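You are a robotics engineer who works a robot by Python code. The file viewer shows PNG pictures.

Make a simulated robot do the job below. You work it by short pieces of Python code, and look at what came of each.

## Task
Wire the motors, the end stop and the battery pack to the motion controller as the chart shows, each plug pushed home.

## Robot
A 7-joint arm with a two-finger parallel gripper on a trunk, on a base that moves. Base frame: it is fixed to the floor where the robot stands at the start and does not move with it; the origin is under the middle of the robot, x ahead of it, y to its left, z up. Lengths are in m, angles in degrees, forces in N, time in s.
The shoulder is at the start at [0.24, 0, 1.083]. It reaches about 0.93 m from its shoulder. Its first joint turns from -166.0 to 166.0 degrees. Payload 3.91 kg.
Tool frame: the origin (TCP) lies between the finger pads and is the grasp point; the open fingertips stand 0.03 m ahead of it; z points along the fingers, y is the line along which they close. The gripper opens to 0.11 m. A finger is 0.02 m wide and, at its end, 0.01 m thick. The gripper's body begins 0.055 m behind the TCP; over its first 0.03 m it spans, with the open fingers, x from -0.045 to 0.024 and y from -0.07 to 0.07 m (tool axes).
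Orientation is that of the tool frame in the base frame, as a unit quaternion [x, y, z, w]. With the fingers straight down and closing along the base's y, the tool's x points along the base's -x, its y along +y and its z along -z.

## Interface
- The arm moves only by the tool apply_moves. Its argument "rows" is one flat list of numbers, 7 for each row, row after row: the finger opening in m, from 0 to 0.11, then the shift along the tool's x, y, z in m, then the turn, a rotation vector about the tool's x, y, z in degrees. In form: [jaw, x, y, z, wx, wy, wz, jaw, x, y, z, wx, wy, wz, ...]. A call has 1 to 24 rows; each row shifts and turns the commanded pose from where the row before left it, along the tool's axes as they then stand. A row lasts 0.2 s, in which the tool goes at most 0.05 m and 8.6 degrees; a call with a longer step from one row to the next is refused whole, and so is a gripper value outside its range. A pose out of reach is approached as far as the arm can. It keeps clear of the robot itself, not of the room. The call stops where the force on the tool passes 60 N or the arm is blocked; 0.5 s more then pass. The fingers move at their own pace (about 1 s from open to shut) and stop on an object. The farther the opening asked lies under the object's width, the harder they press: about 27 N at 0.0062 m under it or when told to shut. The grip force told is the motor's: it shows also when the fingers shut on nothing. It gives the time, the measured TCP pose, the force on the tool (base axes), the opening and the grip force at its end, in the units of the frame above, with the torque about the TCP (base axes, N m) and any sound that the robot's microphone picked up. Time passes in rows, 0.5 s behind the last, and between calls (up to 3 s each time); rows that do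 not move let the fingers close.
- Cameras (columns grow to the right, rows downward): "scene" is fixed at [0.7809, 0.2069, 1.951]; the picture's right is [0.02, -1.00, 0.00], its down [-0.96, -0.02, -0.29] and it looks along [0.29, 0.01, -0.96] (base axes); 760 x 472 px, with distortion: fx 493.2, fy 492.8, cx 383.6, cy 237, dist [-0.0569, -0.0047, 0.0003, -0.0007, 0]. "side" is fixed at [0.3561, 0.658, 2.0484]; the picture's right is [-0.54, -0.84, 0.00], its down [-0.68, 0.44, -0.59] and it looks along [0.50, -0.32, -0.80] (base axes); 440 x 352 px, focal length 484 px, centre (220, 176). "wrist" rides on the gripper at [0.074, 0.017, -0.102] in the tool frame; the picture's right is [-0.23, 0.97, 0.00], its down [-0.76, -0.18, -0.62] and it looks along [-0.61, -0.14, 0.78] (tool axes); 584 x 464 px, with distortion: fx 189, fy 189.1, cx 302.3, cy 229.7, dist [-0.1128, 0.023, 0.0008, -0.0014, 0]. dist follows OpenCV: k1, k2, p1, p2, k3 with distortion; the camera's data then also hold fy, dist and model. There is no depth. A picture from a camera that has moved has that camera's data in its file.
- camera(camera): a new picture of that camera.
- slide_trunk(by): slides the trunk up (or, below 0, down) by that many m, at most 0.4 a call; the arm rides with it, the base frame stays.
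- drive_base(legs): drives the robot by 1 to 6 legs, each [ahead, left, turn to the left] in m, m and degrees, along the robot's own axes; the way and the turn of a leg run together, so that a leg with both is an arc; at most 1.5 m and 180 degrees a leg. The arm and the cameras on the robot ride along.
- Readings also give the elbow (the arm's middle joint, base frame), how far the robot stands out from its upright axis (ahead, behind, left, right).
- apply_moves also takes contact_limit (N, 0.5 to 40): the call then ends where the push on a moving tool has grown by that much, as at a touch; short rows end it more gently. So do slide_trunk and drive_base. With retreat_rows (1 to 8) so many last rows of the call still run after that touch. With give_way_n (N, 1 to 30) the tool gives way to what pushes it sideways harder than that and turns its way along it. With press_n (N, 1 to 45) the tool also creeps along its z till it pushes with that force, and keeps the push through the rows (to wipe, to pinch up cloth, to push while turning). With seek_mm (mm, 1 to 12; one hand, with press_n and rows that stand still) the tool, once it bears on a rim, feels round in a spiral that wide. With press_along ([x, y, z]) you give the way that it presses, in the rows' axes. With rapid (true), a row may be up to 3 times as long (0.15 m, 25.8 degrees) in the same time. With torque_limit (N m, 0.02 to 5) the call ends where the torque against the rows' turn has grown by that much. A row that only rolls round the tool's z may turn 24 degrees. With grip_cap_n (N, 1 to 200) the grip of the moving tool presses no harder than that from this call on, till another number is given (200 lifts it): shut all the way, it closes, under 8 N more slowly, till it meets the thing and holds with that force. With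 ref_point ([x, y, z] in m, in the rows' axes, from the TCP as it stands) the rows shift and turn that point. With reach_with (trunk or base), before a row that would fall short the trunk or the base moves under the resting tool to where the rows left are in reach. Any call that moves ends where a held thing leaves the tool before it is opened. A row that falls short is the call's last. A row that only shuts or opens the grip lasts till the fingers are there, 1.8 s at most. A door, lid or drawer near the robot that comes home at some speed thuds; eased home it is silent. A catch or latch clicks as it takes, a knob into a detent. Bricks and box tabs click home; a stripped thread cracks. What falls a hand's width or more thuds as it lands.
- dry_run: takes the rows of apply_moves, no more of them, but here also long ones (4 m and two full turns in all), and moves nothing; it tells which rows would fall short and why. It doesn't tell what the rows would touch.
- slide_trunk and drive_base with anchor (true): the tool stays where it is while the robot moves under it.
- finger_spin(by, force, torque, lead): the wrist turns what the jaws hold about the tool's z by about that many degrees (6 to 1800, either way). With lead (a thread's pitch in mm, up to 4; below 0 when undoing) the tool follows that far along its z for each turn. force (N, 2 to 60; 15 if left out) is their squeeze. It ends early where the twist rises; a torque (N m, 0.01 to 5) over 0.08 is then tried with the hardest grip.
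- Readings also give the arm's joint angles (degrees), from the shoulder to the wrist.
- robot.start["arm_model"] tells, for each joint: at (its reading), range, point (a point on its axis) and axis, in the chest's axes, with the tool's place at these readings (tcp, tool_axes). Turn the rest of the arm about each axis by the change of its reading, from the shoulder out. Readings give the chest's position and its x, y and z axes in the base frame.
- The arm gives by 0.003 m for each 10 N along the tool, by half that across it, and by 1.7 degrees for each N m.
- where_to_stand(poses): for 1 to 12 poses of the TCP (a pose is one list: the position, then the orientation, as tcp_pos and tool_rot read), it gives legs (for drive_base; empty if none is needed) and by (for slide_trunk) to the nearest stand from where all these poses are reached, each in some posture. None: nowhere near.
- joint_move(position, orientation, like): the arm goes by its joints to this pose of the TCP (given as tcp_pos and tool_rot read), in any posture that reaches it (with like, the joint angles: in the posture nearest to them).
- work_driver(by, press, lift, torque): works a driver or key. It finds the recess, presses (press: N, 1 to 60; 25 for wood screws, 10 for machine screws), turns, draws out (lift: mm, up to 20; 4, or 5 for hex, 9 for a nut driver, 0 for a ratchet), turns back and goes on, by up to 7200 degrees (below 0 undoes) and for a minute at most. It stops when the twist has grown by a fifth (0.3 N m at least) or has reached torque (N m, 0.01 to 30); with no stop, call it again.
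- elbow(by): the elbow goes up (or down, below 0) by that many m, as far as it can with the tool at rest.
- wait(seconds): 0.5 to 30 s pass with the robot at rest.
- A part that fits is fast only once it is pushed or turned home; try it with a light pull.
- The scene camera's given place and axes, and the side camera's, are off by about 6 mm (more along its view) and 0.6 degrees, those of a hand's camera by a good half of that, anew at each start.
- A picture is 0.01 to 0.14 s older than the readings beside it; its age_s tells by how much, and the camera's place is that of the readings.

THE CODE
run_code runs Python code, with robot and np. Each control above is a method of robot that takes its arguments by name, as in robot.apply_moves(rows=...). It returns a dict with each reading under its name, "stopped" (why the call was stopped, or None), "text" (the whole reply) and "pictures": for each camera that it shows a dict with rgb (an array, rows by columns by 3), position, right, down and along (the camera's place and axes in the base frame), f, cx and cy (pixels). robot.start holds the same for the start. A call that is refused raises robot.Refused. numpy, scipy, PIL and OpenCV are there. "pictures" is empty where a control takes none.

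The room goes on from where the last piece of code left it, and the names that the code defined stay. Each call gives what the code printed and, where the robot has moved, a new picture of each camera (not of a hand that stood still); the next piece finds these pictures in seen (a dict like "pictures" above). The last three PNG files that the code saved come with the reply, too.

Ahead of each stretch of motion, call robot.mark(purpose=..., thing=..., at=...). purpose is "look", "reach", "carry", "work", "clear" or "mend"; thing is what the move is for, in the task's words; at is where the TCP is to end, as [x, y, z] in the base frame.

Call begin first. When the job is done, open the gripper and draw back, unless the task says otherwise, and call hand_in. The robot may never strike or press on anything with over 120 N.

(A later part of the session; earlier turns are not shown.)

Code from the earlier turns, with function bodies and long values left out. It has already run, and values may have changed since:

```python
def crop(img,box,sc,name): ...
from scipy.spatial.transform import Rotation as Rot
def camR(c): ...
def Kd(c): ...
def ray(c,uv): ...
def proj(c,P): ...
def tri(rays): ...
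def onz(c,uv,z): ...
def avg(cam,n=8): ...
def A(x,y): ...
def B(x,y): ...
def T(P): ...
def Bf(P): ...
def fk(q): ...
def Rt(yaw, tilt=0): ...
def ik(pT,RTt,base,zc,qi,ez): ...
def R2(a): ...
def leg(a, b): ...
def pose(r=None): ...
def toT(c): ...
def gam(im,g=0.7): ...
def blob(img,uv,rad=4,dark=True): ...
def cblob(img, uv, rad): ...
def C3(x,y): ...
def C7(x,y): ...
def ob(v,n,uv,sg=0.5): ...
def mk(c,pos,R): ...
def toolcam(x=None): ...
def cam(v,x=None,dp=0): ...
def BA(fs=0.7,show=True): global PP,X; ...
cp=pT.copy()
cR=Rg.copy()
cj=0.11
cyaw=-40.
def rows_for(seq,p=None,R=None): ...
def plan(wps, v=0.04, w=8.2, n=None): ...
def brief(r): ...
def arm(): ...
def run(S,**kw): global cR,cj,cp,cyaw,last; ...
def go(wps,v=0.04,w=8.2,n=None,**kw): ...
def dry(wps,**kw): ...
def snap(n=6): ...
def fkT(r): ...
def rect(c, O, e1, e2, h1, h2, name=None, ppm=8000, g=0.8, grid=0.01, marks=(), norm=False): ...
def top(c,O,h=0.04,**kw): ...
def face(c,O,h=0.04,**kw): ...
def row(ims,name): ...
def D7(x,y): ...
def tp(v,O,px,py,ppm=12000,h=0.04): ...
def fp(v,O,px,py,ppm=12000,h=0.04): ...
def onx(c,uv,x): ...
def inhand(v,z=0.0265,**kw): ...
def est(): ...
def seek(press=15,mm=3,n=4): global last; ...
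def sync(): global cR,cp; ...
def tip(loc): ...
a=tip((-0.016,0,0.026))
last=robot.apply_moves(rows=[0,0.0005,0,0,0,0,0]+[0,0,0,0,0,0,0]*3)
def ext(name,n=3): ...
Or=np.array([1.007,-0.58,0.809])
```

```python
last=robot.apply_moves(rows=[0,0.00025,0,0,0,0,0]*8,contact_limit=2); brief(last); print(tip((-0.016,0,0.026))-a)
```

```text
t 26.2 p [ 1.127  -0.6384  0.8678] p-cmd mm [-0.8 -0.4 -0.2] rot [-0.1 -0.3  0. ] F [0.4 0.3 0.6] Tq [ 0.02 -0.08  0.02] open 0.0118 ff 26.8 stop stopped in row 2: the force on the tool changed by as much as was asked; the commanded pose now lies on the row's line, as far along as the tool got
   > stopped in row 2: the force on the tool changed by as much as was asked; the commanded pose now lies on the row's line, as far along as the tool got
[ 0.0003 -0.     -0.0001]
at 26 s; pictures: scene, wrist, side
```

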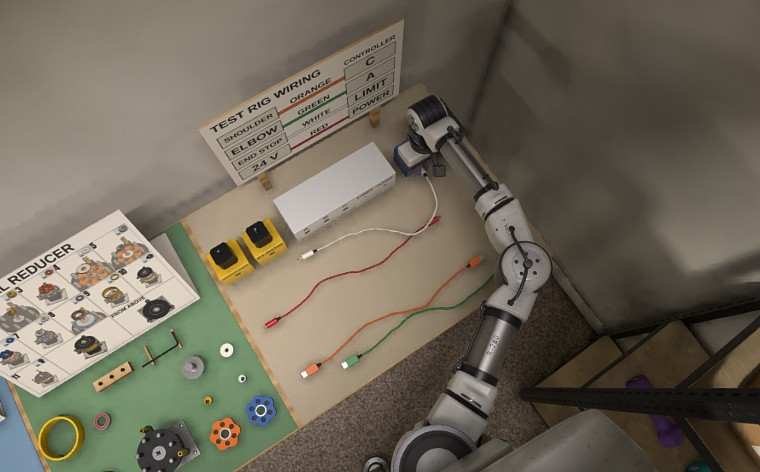

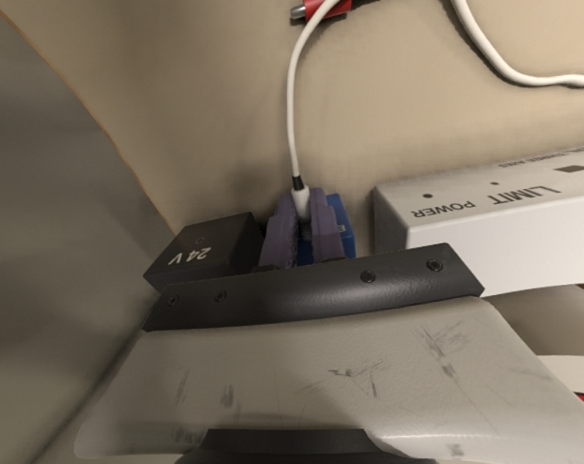

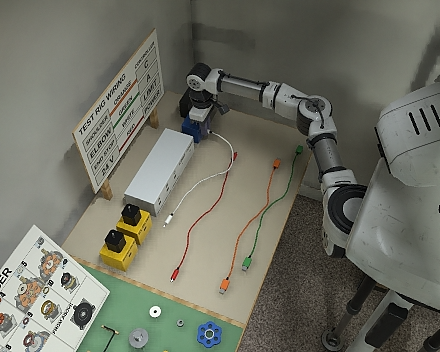

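```python
def mkseq(S,hold=0):
    E=Rot.from_matrix(cR@Rt(cyaw).T).as_rotvec(); n=len(S); seq=[]
    for i,a in enumerate(S):
        k=1-np.clip((i+1-hold)/max(min(n-hold,6),1),0,1)
        seq.append((np.array(a[:3]),Rot.from_rotvec(E*k).as_matrix()@Rt(a[3]),a[4]))
    return seq
def run(S,hold=0,**kw):
    global cp,cR,cj,cyaw,last
    seq=mkseq(S,hold); rows=rows_for(seq)
    if len(S)>3:
        t=robot.dry_run(rows=rows)['text']
        if 'every row' not in t: raise Exception(t)
    last=robot.apply_moves(rows=rows,**kw); cp,cR,cj=seq[-1]; cp=cp.copy(); cyaw=S[-1][3]; brief(last); return last
def release(j):
    global last,cj
    last=robot.apply_moves(rows=[j,0,0,0,0,0,0]); cj=j; brief(last); sync()
Ow=np.array([1.101,-0.295,0.8085])
sc=ext('scene')
robot.mark(purpose='clear',thing='white cable plug in the end stop',at=Bf([1.12,-0.635,0.89]).tolist())
release(0.028); snap()
robot.mark(purpose='reach',thing='white cable plug for LIMIT',at=Bf([1.101,-0.297,0.833]).tolist())
run(plan([(1.121,-0.636,0.892,0,.028),(1.098,-0.47,0.905,45,.028),(1.100,-0.298,0.870,90,.028)]),hold=1);arm();snap()
row([top(sc,Ow),top(cam(-1),Ow)],'a.png')
row([inhand(-3),inhand(-2)],'b.png')
```

```text
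t 27.0 p [ 1.1275 -0.6378  0.8681] p-cmd mm [-0.4  0.2  0.1] rot [-0.3  0.3 -0.1] F [-0.7  0.1  0.1] Tq [ 0.01 -0.01  0.  ] open 0.0277 ff 0.1 stop None
   > mean force: [-0.04, 0.37, -0.3]
sync [ 1.128  -0.6381  0.8676]
view 9 read [ 1.1275 -0.6378  0.8681] cam [ 1.1278 -0.638   0.867 ] cmd [ 1.128  -0.6381  0.8676] fk [ 1.1287 -0.6385  0.8678] rot [0. 0. 0.]
t 29.9 p [ 1.0985 -0.2972  0.8686] p-cmd mm [-1.5  0.8 -1.4] rot [-0.3  0.1  0.1] F [ 0.6 -0.3 -0.3] Tq [0.03 0.01 0.01] open 0.0277 ff 0.1 stop None
q [50.5, 91.6, -91.7, 105.8, 90.9, -88.1, -39.0] elbow [ 0.8417 -0.5536  1.0882] chest [0.5734, 0.0651, 1.0779]
view 10 read [ 1.0985 -0.2972  0.8686] cam [ 1.0991 -0.298   0.8693] cmd [ 1.1   -0.298  0.87 ] fk [ 1.0986 -0.2966  0.8695] rot [-0.24  0.    0.15]
at 30 s; pictures: scene, wrist, side, a.png, b.png
```

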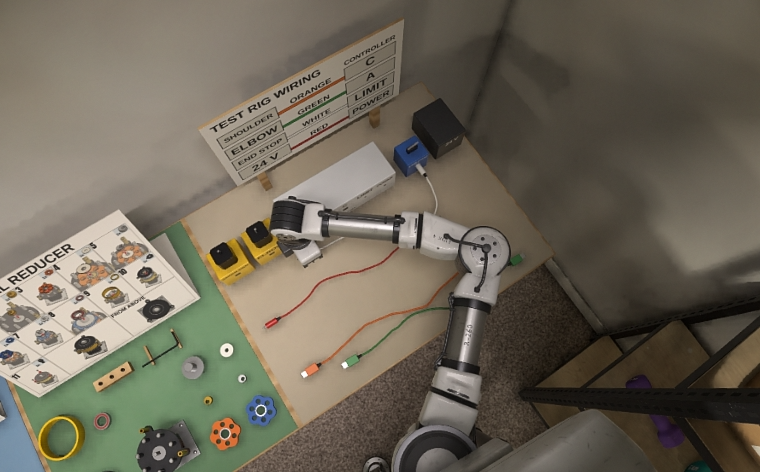

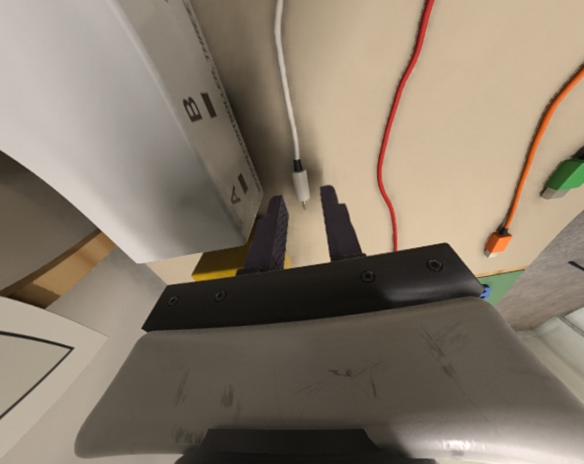

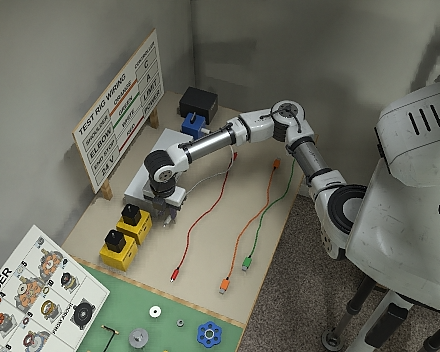

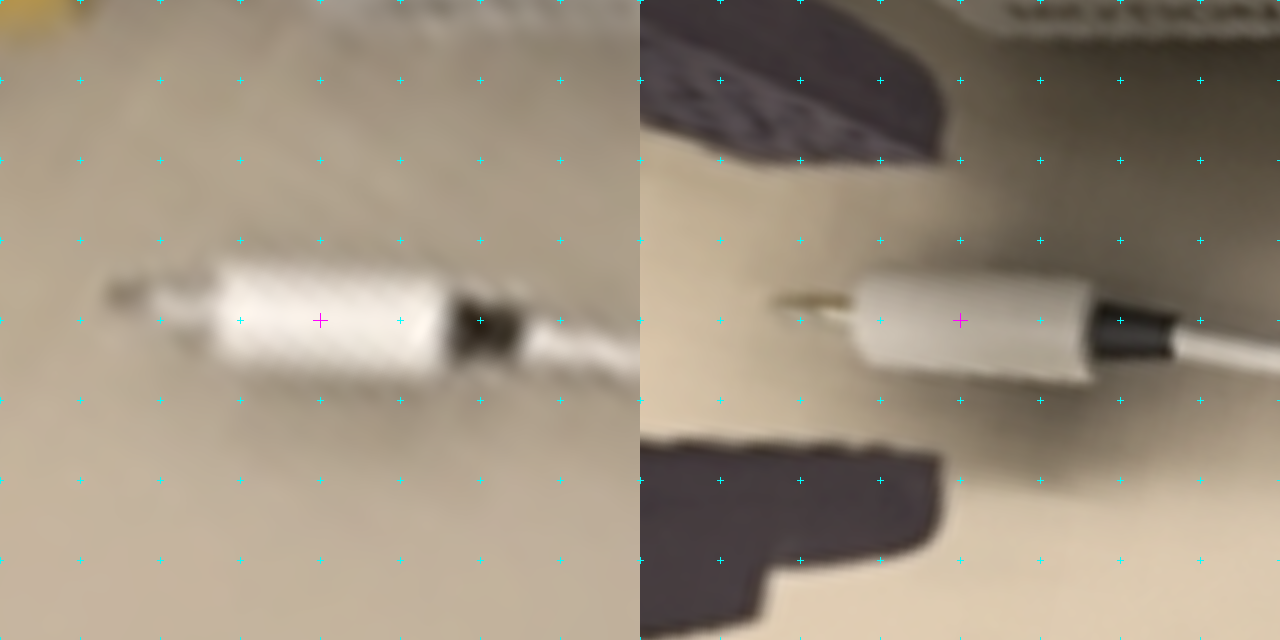

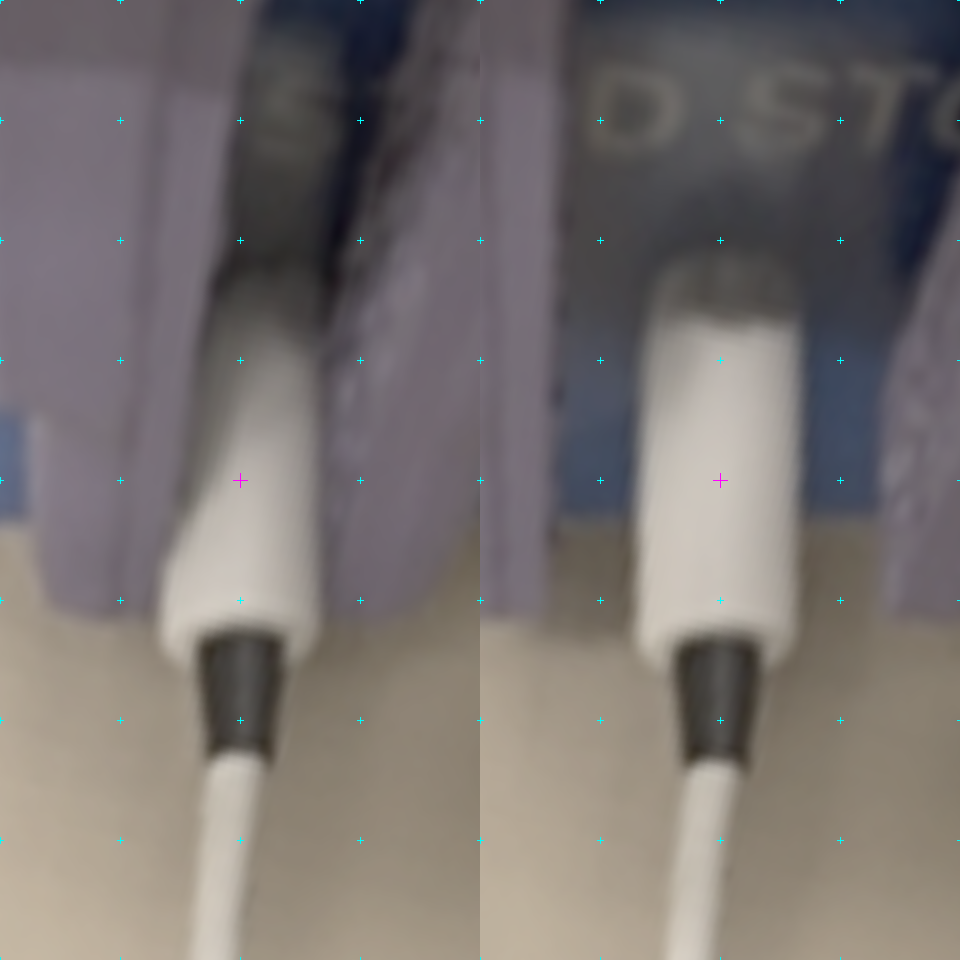

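```python
def soft(k=0.6):
    global cp
    cp=cp+k*(est()[0]-cp)
def pick(x,y,yaw,z=0.8325):
    global gz
    soft(); j=cj
    S=plan([(x,y,z+0.016,yaw,j),(x,y,z,yaw,j)],v=0.014)
    run(np.vstack([S,[x,y,z,yaw,0]])); gz=est()[0][2]; print('grasp',est()[0]); snap()
pick(1.1004,-0.2992,85)
row([inhand(4),inhand(-1)],'b.png')
```

```text
t 31.8 p [ 1.1018 -0.3006  0.8316] p-cmd mm [ 1.4 -1.4 -0.9] rot [-0.2  0.2  0. ] F [0.1 0.4 0.2] Tq [-0.   -0.02  0.04] open 0.0118 ff 26.9 stop None
grasp [ 1.1019 -0.2993  0.8318]
view 11 read [ 1.1018 -0.3006  0.8316] cam [ 1.1024 -0.2985  0.8313] cmd [ 1.1004 -0.2992  0.8325] fk [ 1.1015 -0.2989  0.8325] rot [-0.17  0.12 -0.05]
at 32 s; pictures: scene, wrist, side, b.png
```

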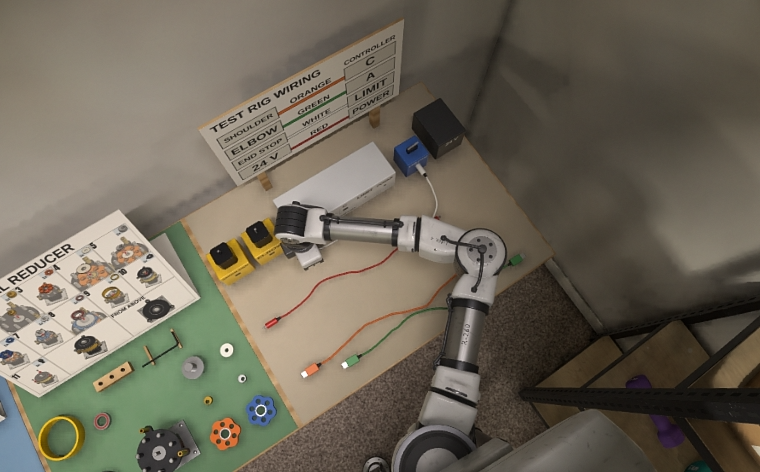

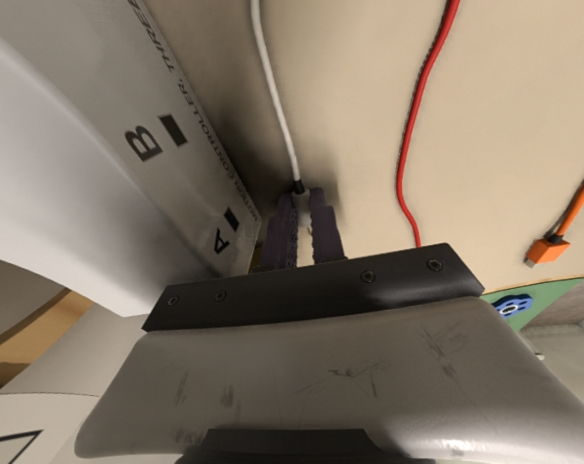

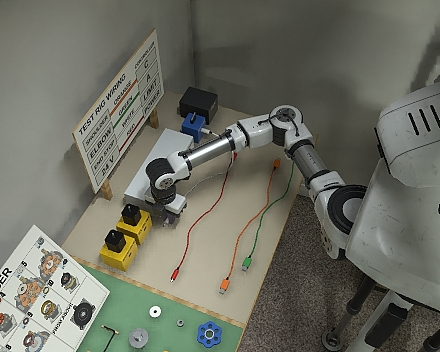

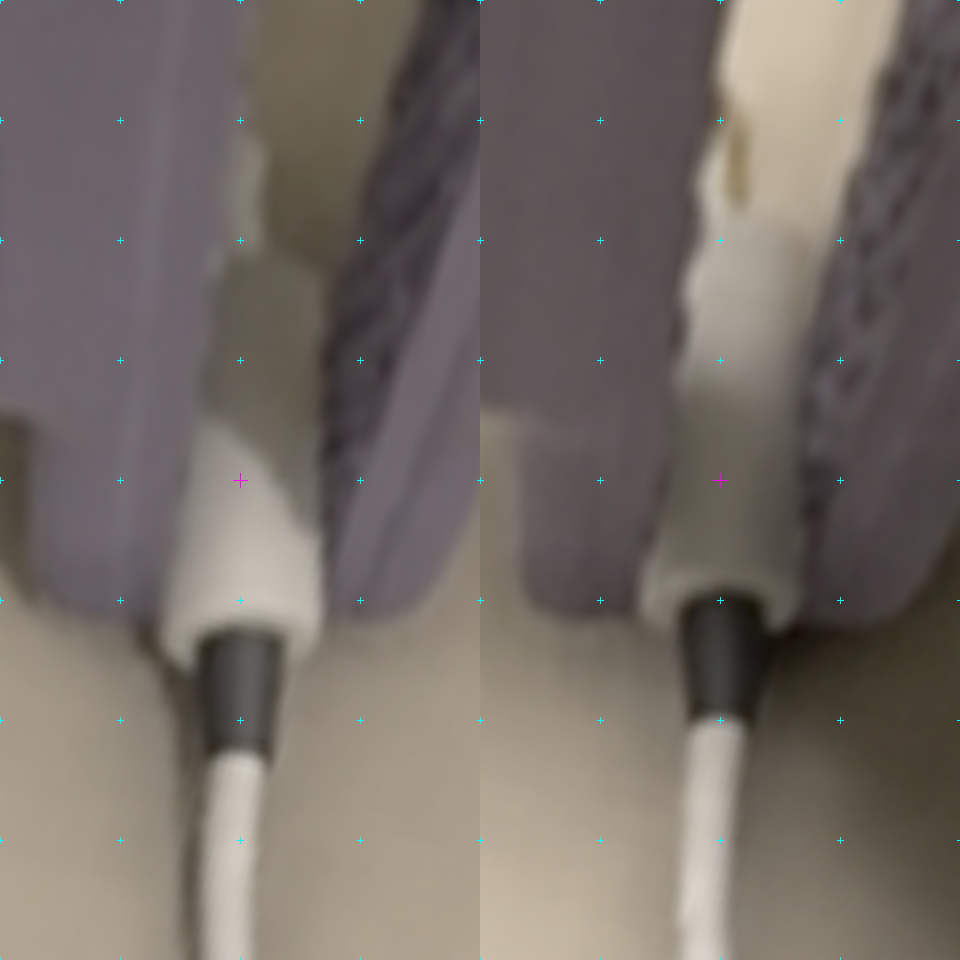

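```python
soft(.4)
robot.mark(purpose='carry',thing='white cable plug to LIMIT',at=Bf([1.123,-0.485,0.8653]).tolist())
go([(1.088,-0.305,0.860,80,0),(1.03,-0.39,0.875,40,0),(1.045,-0.468,0.870,6,0),(1.096,-0.478,0.8653,0,0)]);arm();snap()
Ol=np.array([1.1403,-0.485,0.840])
face(cam(-1),Ol,name='a.png',ppm=12000,g=.8)
row([inhand(-2),inhand(-1)],'b.png')
```

```text
t 34.8 p [ 1.0971 -0.4785  0.8666] p-cmd mm [ 1.1 -0.5  1.3] rot [0.1 0.3 0.1] F [ 0.1 -0.2  0.1] Tq [ 0.01 -0.03 -0.01] open 0.0118 ff 26.6 stop None
q [66.7, 91.6, -92.3, 97.4, 91.5, -87.7, 26.5] elbow [ 0.7619 -0.6099  1.0849] chest [0.5738, 0.0656, 1.0786]
view 12 read [ 1.0971 -0.4785  0.8666] cam [ 1.0966 -0.4792  0.8668] cmd [ 1.096  -0.478   0.8653] fk [ 1.0967 -0.4794  0.8673] rot [0.19 0.3  0.09]
at 35 s; pictures: scene, wrist, side, a.png, b.png
```

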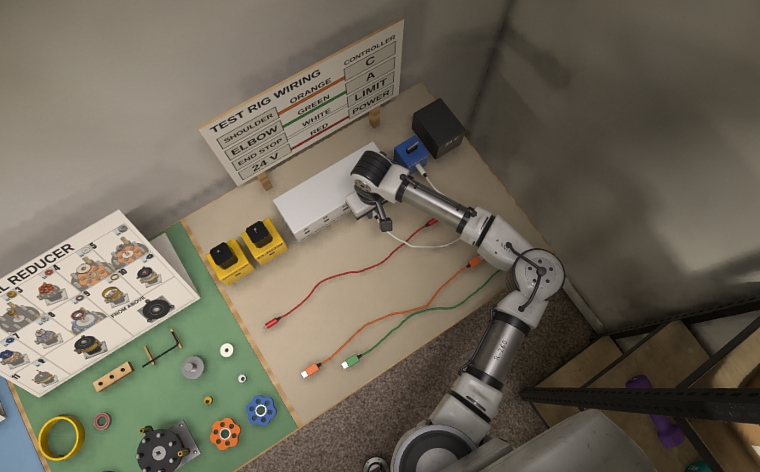

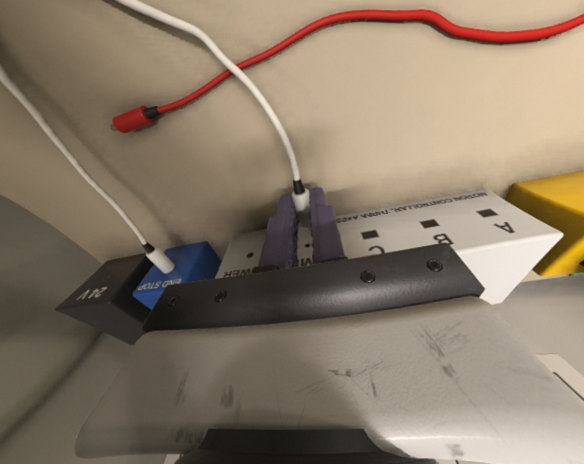

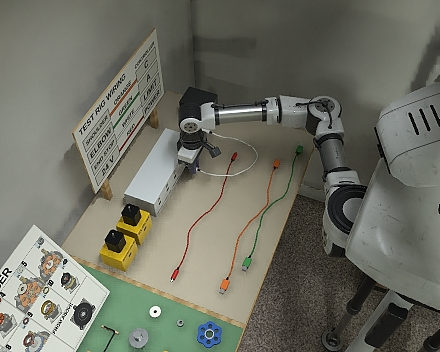

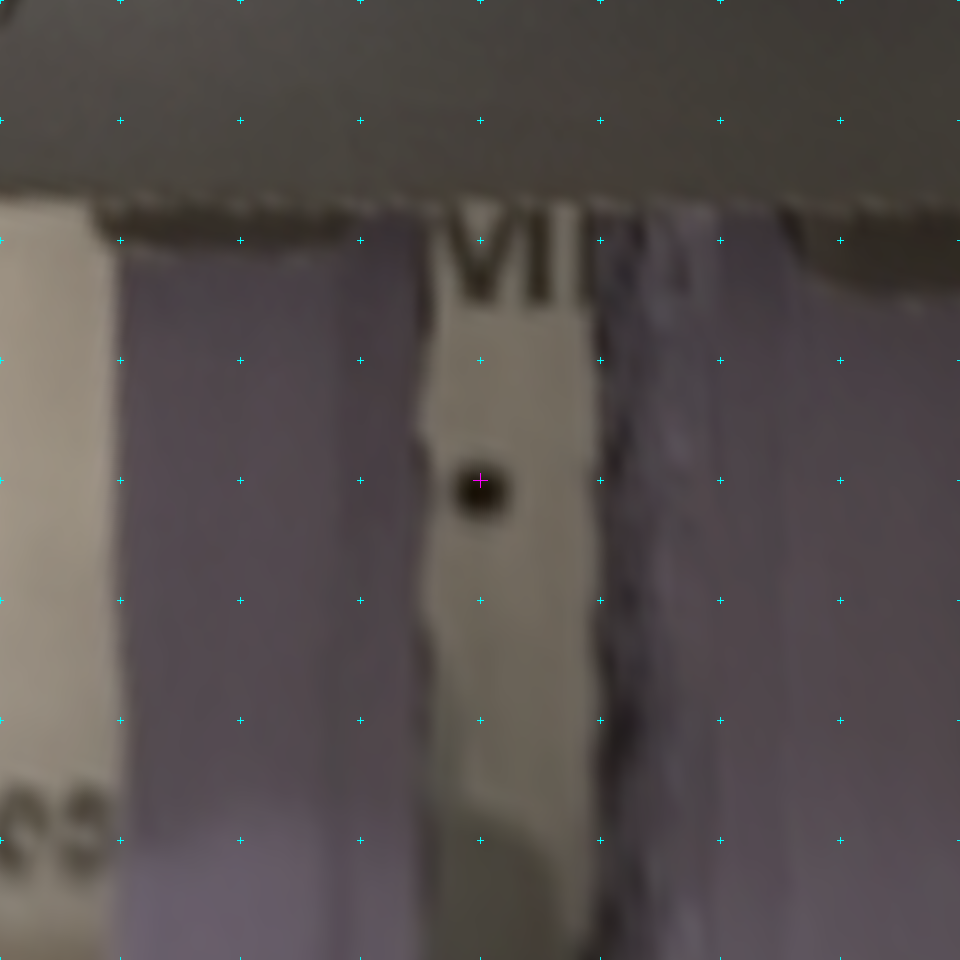

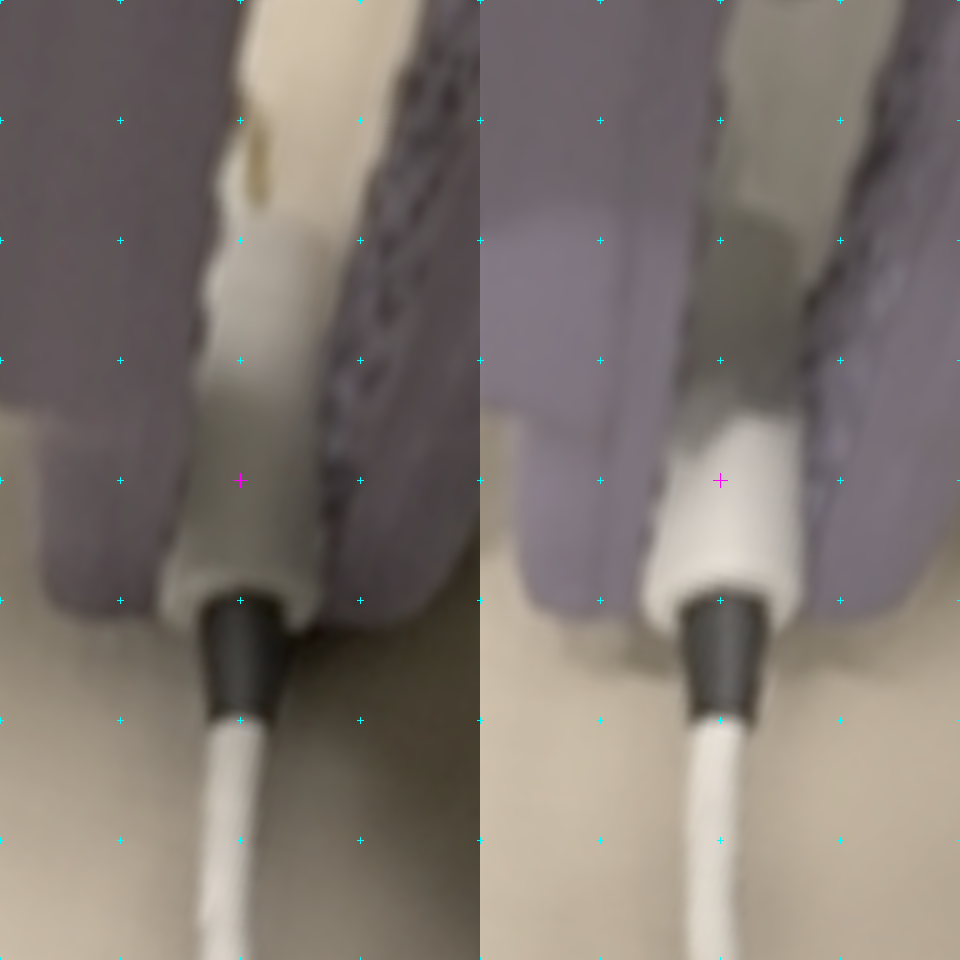

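```python
def approach(y,z,tipx,thing,lim=10,xf=1.1403,depth=0.012):
    global cp
    soft(.7)
    x0=xf-tipx-0.006; x1=xf-tipx+depth+0.004
    go([(x0,y,z,0,0)],v=0.008); e=est()[0]; print('pre',e)
    soft(.7)
    robot.mark(purpose='work',thing=thing,at=Bf([xf-tipx+depth,y,z]).tolist())
    xs=np.arange(cp[0]+0.002,x1+0.001,0.002)
    run([(x,y,z,0,0) for x in xs],contact_limit=lim); e=est()[0]; print('est',e,'depth mm',round((e[0]+tipx-xf)*1e3,1))
    if last['stopped']: cp[0]=e[0]
approach(-0.485,0.8650,0.030,'white cable plug into LIMIT',lim=8)
snap(); row([inhand(-2),inhand(-1)],'a.png')
```

```text
t 35.7 p [ 1.1039 -0.4858  0.8649] p-cmd mm [-0.4 -0.8 -0.1] rot [0.2 0.2 0.2] F [ 0.5 -0.6 -0.3] Tq [-0.05  0.01 -0.02] open 0.0118 ff 26.9 stop None
pre [ 1.1036 -0.4849  0.8641]
t 38.2 p [ 1.1186 -0.4858  0.8646] p-cmd mm [-7.2 -0.8 -0.4] rot [-0.   0.4  0.1] F [-0.8 -0.4  2. ] Tq [-0.03  0.01 -0.01] open 0.0118 ff 26.7 stop stopped in row 10: the force on the tool changed by as much as was asked; the commanded pose now lies on the row's line, as far along as the tool got
   > stopped in row 10: the force on the tool changed by as much as was asked; the commanded pose now lies on the row's line, as far along as the tool got
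est [ 1.1189 -0.4857  0.8647] depth mm 8.6
view 13 read [ 1.1186 -0.4858  0.8646] cam [ 1.1201 -0.4857  0.8651] cmd [ 1.1189 -0.485   0.865 ] fk [ 1.1179 -0.4855  0.8643] rot [0.12 0.34 0.08]
at 38 s; pictures: scene, wrist, side, a.png
```

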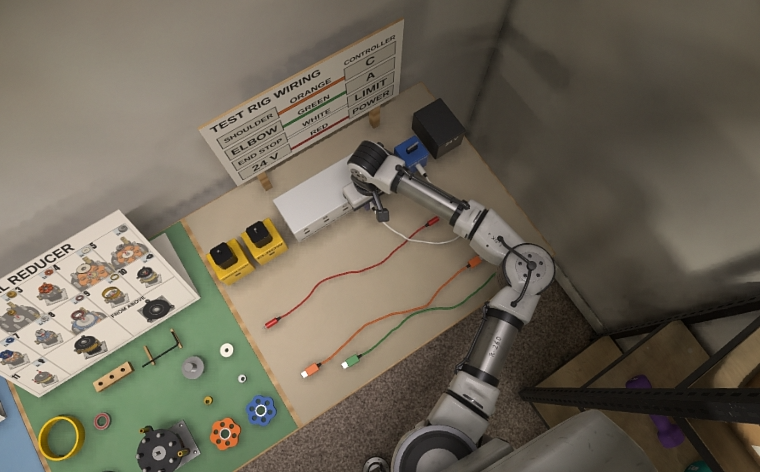

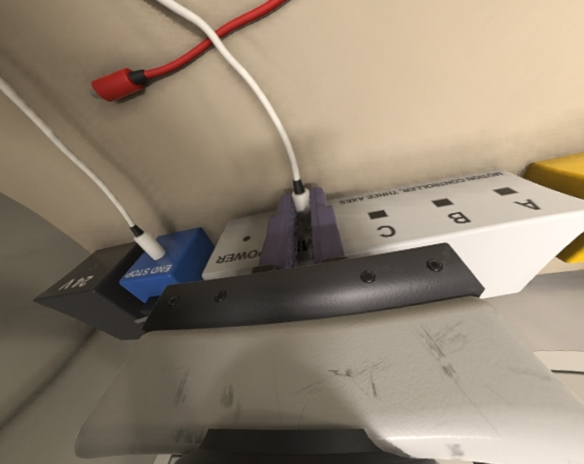

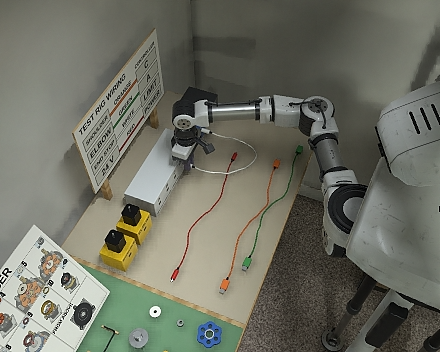

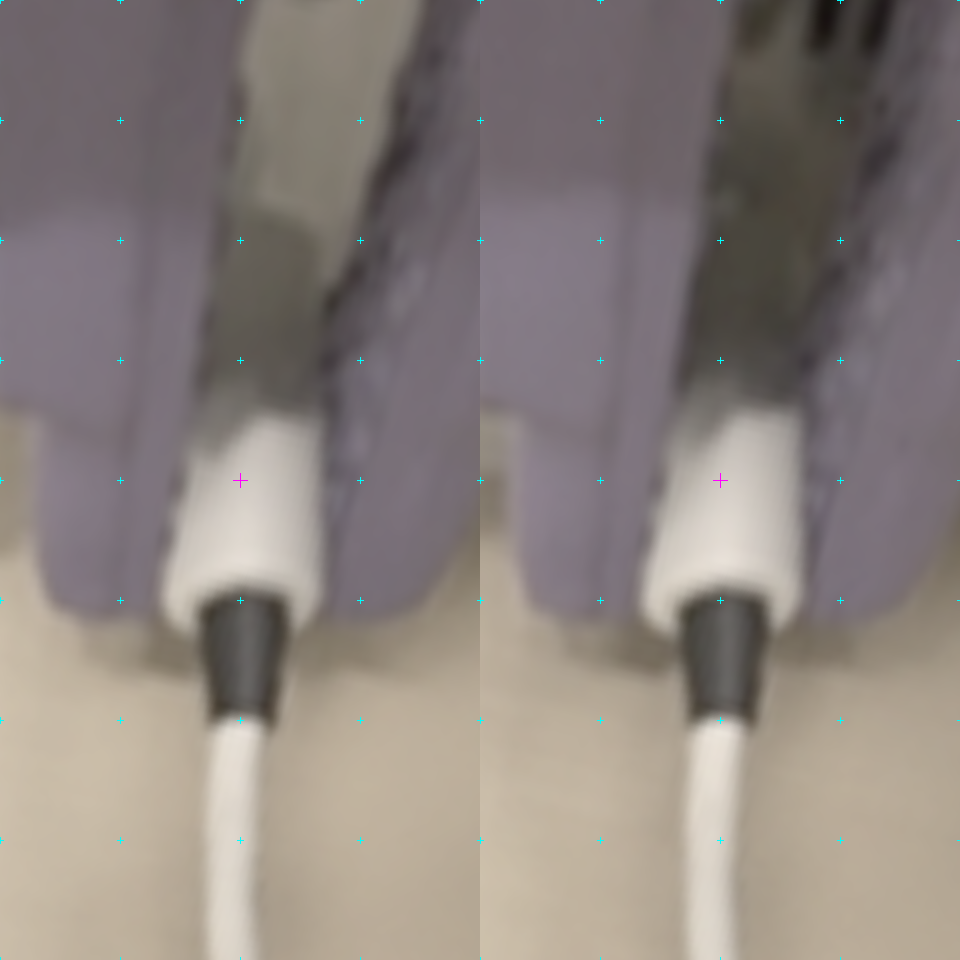

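```python
def push(d,lim=20,dy=0,dz=0,step=0.0015):
    global cp
    n=int(round(d/step)); p0=cp.copy()
    run([(p0[0]+d*(i+1)/n,p0[1]+dy,p0[2]+dz,0,0) for i in range(n)],contact_limit=lim); e=est()[0]; print('est',e)
    if last['stopped']: cp[0]=e[0]
def pull():
    global last,cp
    a=T(last['tcp_pos']); f0=-T(last['force'])[0]
    last=robot.apply_moves(rows=[0,0.0004,0,0,0,0,0]*7,contact_limit=float(2.5+max(f0,0))); brief(last); print('pulled mm',np.round((T(last['tcp_pos'])-a)*1e3,1))
push(0.009,dz=0.0004)
```

```text
t 39.6 p [ 1.1245 -0.4849  0.8657] p-cmd mm [-3.3  0.1  0.3] rot [-0.1  0.9 -0. ] F [-13.   -1.1   0.7] Tq [-0.09  0.22  0.01] open 0.0118 ff 26.6 stop None
   > heard: snap
est [ 1.1241 -0.4847  0.8655]
at 40 s; pictures: scene, wrist, side
```

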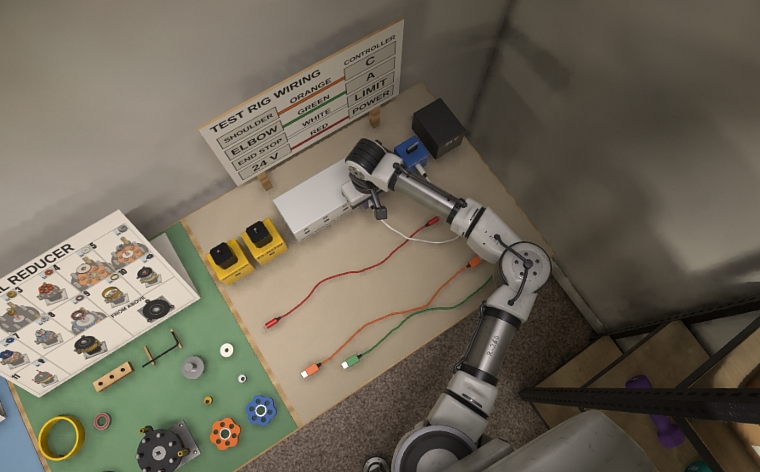

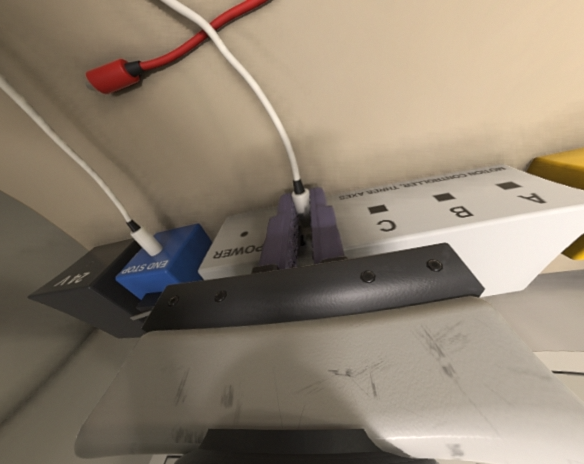

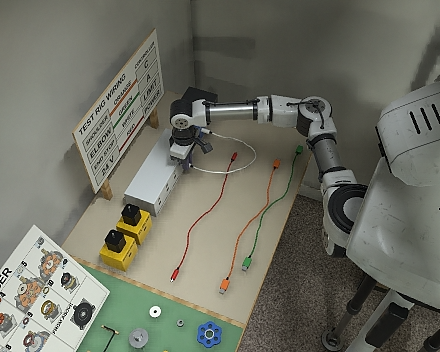

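```python
def pull(thing):
    global last,cp
    robot.mark(purpose='work',thing=thing+': light pull',at=last['tcp_pos'])
    a=T(last['tcp_pos']); f0=-T(last['force'])[0]
    if f0>2:
        d=f0*0.00022
        last=robot.apply_moves(rows=[0,d,0,0,0,0,0]); brief(last); f0=-T(last['force'])[0]
    if f0>-2:
        last=robot.apply_moves(rows=[0,0.0004,0,0,0,0,0]*7,contact_limit=float(2.2+max(f0,0))); brief(last)
    d=T(last['tcp_pos'])-a; print('pulled mm',np.round(d*1e3,1)); return d[0]
d=pull('white cable plug in LIMIT')
snap()
Or=np.array([1.007,-0.596,0.807])
row([top(cam(12),Or),top(cam(-1),Or)],'a.png')
row([top(ext('scene'),(1.0,-0.56,0.805),.2,ppm=1800,grid=.05),top(ext('side'),(1.0,-0.56,0.805),.2,ppm=1800,grid=.05)],'b.png')
```

```text
t 40.0 p [ 1.1245 -0.4849  0.8656] p-cmd mm [-3.4  0.1  0.2] rot [-0.1  0.5 -0. ] F [-3.2 -1.7  0.6] Tq [-0.04  0.14 -0.03] open 0.0118 ff 27.1 stop None
t 41.7 p [ 1.1242 -0.4849  0.8654] p-cmd mm [-3.7  0.1  0. ] rot [-0.  -0.1  0.1] F [ 4.4 -0.6 -0.2] Tq [ 0.01 -0.08  0.  ] open 0.0118 ff 27.1 stop None
pulled mm [-0.4  0.  -0.3]
view 14 read [ 1.1242 -0.4849  0.8654] cam [ 1.1231 -0.4851  0.8644] cmd [ 1.1279 -0.485   0.8654] fk [ 1.1231 -0.4854  0.8648] rot [-0.01 -0.2   0.  ]
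at 42 s; pictures: scene, wrist, side, a.png, b.png
```

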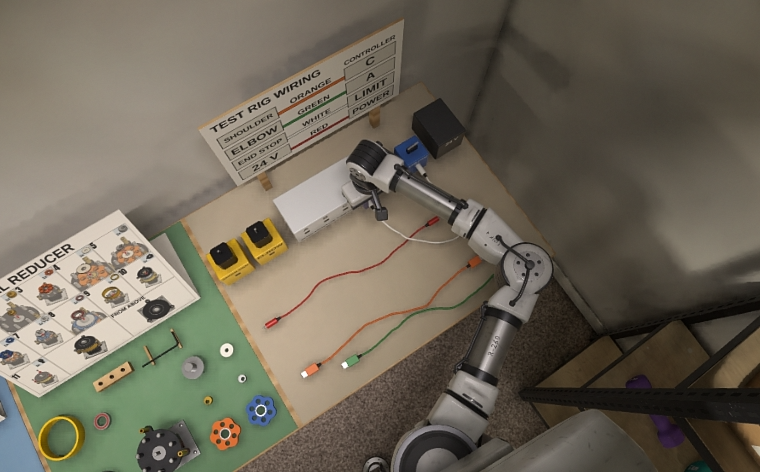

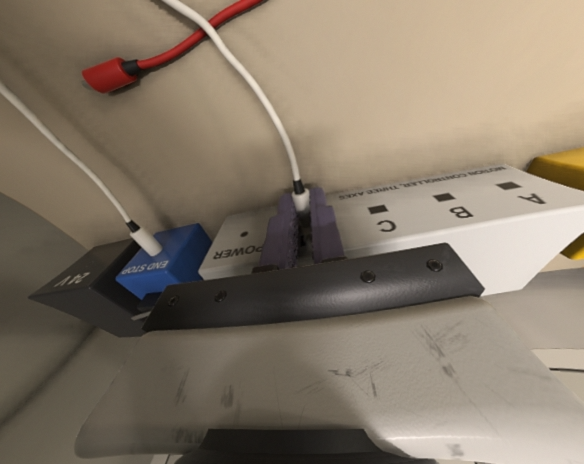

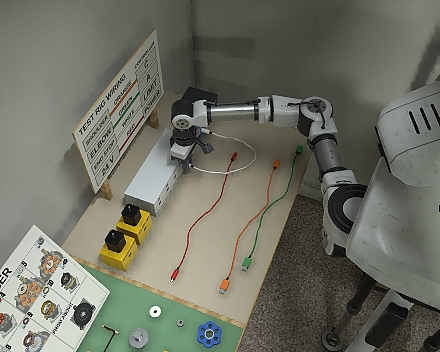

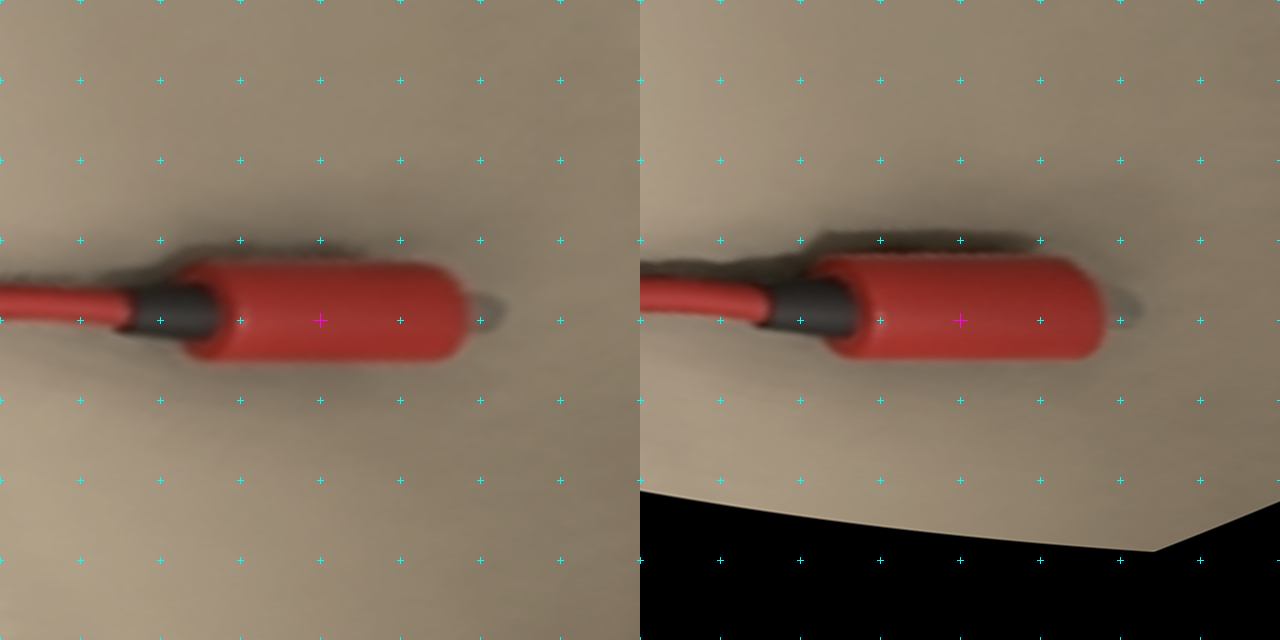

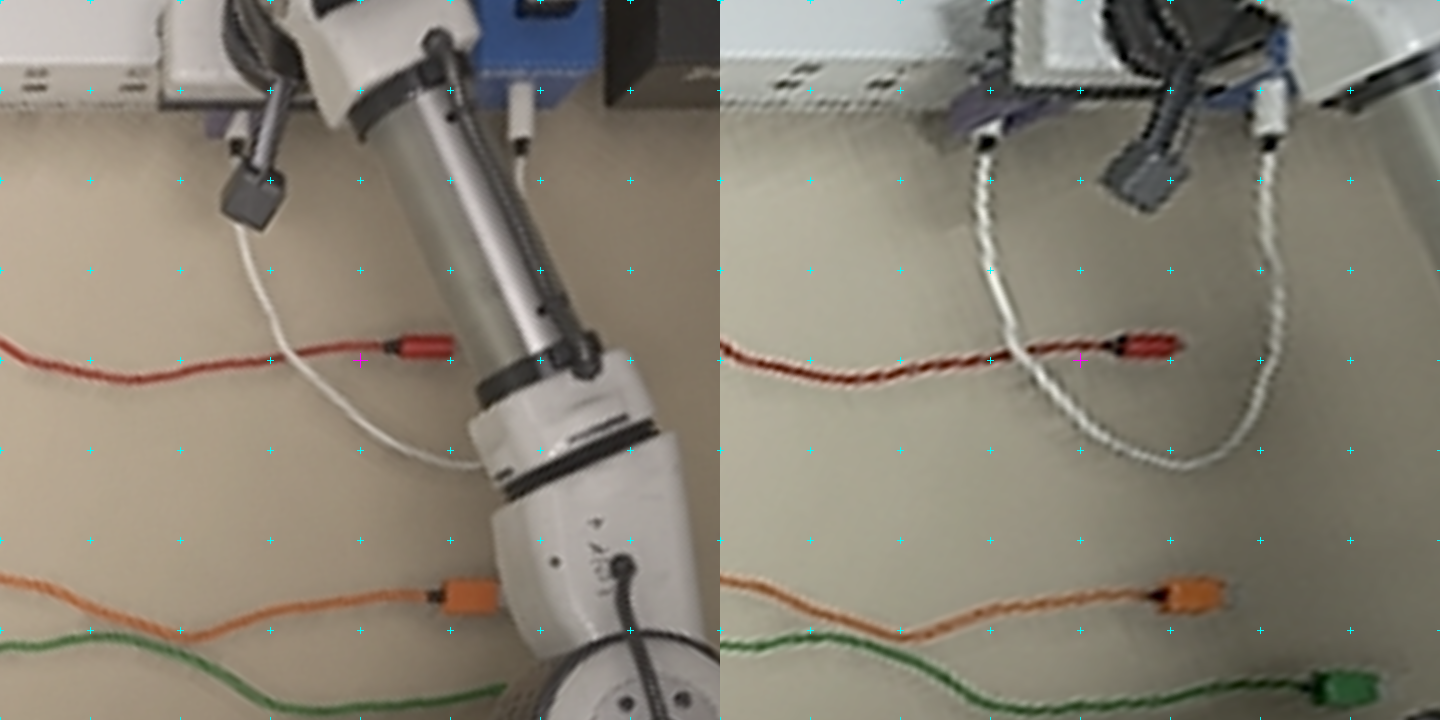

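```python
robot.mark(purpose='clear',thing='white cable plug in LIMIT',at=Bf([1.118,-0.486,0.892]).tolist())
release(0.028); snap()
robot.mark(purpose='reach',thing='red cable plug for the battery pack',at=Bf([1.008,-0.5945,0.833]).tolist())
S=plan([(1.118,-0.486,0.892,0,.028),(1.055,-0.55,0.893,-50,.030),(1.008,-0.5945,0.856,-90.5,.030),(1.008,-0.5945,0.842,-90.5,.030)])
run(S,hold=1);arm();snap()
row([top(cam(-1),Or,ppm=12000),inhand(-2)],'a.png')
```

```text
t 42.9 p [ 1.1242 -0.4849  0.8653] p-cmd mm [-3.7  0.1 -0.1] rot [-0.1 -0.2  0.1] F [-0.3 -0.1 -0.4] Tq [-0.03 -0.01  0.  ] open 0.0275 ff 0.2 stop None
   > mean force: [0.15, 0.08, 0.25]
sync [ 1.1233 -0.485   0.8646]
view 15 read [ 1.1242 -0.4849  0.8653] cam [ 1.1231 -0.4851  0.8643] cmd [ 1.1233 -0.485   0.8646] fk [ 1.1228 -0.485   0.8642] rot [0. 0. 0.]
t 46.2 p [ 1.0055 -0.5959  0.8432] p-cmd mm [-2.5 -1.4  1.2] rot [0.3 0.3 0. ] F [ 0.2  0.1 -0.5] Tq [-0.01 -0.03  0.02] open 0.0306 ff 0.1 stop None
q [85.0, 90.9, -95.5, 101.6, 90.2, -84.6, 102.8] elbow [ 0.6492 -0.6402  1.081 ] chest [0.5738, 0.0652, 1.0797]
view 16 read [ 1.0055 -0.5959  0.8432] cam [ 1.0051 -0.5958  0.8421] cmd [ 1.008  -0.5945  0.842 ] fk [ 1.0054 -0.596   0.8418] rot [0.25 0.22 0.03]
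at 46 s; pictures: scene, wrist, side, a.png
```

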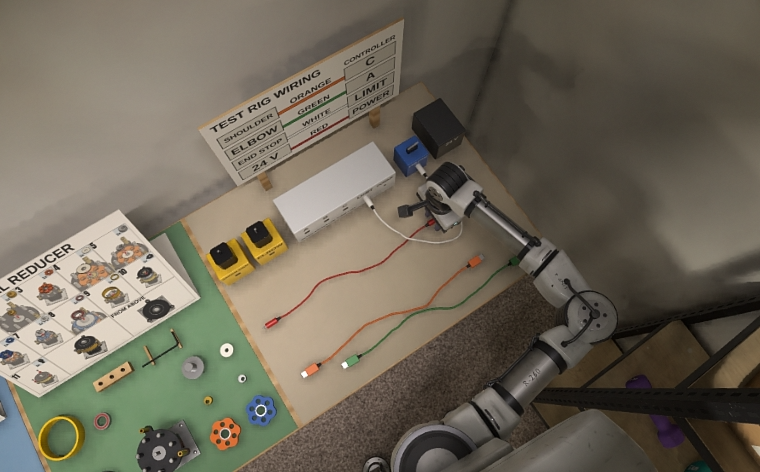

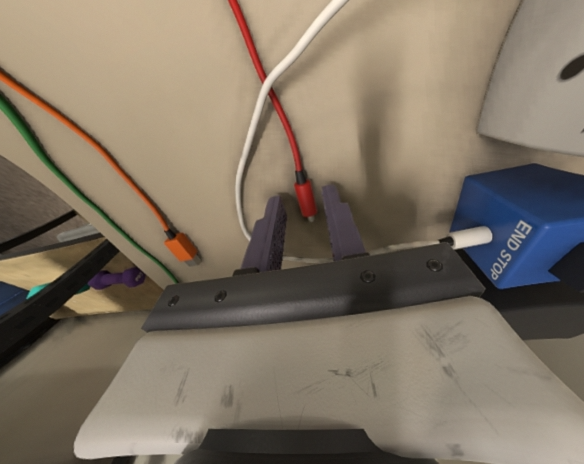

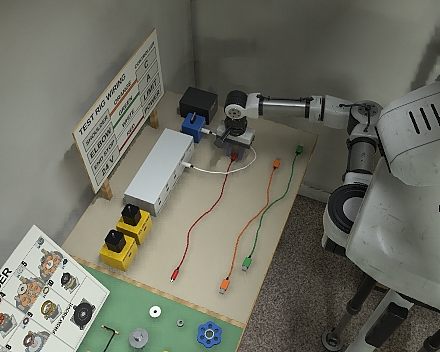

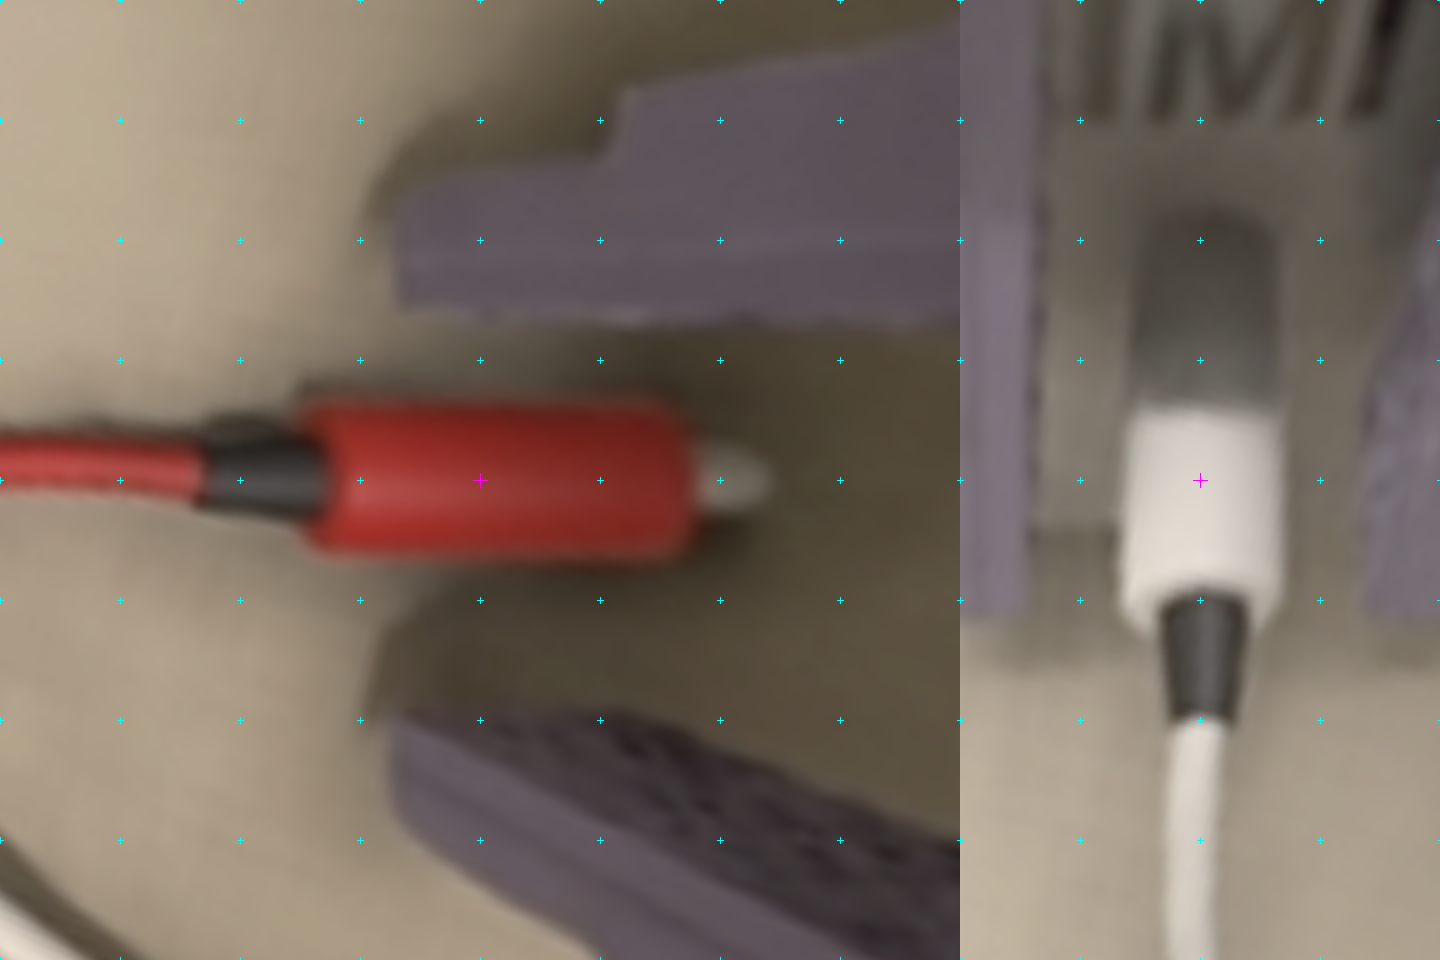

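```python
def pick(x,y,yaw,z=0.8325):
    global gz
    soft(.8); j=cj
    S=plan([(x,y,z+0.016,yaw,j),(x,y,z,yaw,j)],v=0.014) if cp[2]>z+0.022 else plan([(x,y,z,yaw,j)],v=0.01)
    run(np.vstack([S,[x,y,z,yaw,0]])); gz=est()[0][2]; print('grasp',est()[0]); snap()
pick(1.007,-0.5952,-91)
if 0.009<last['opening']<0.014:
    soft(.4); zt=gz+0.0335
    robot.mark(purpose='carry',thing='red cable plug to the battery pack',at=Bf([1.125,-0.7387,zt]).tolist())
    go([(1.006,-0.606,0.860,-88,0),(1.008,-0.675,0.872,-62,0),(1.045,-0.724,0.869,-20,0),(1.098,-0.731,zt,0,0)]);arm();snap()
    Ob=np.array([1.1403,-0.7387,0.840])
    face(cam(-1),Ob,name='a.png',ppm=12000,g=.6,norm=(0.1,95))
    row([inhand(-2),inhand(-1)],'b.png')
```

```text
t 47.6 p [ 1.0073 -0.5954  0.8333] p-cmd mm [ 0.3 -0.2  0.8] rot [0.3 0.2 0.1] F [-0.   0.6  0.5] Tq [0.02 0.02 0.  ] open 0.0115 ff 27.1 stop None
grasp [ 1.0072 -0.595   0.8331]
view 17 read [ 1.0073 -0.5954  0.8333] cam [ 1.0077 -0.5947  0.8334] cmd [ 1.007  -0.5952  0.8325] fk [ 1.0066 -0.595   0.8326] rot [0.28 0.3  0.06]
t 50.6 p [ 1.0987 -0.7297  0.8662] p-cmd mm [ 0.7  1.3 -0.4] rot [-0.   0.4 -0. ] F [-0.1 -0.2  0. ] Tq [ 0.01  0.02 -0.02] open 0.0115 ff 27.3 stop None
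q [67.0, 89.7, -91.5, 57.3, 90.5, -88.8, -13.9] elbow [ 0.7567 -0.6135  1.0827] chest [0.5739, 0.0652, 1.0825]
view 18 read [ 1.0987 -0.7297  0.8662] cam [ 1.0993 -0.7297  0.8669] cmd [ 1.098  -0.731   0.8666] fk [ 1.0983 -0.7303  0.8661] rot [-0.09  0.24 -0.05]
at 51 s; pictures: scene, wrist, side, a.png, b.png
```

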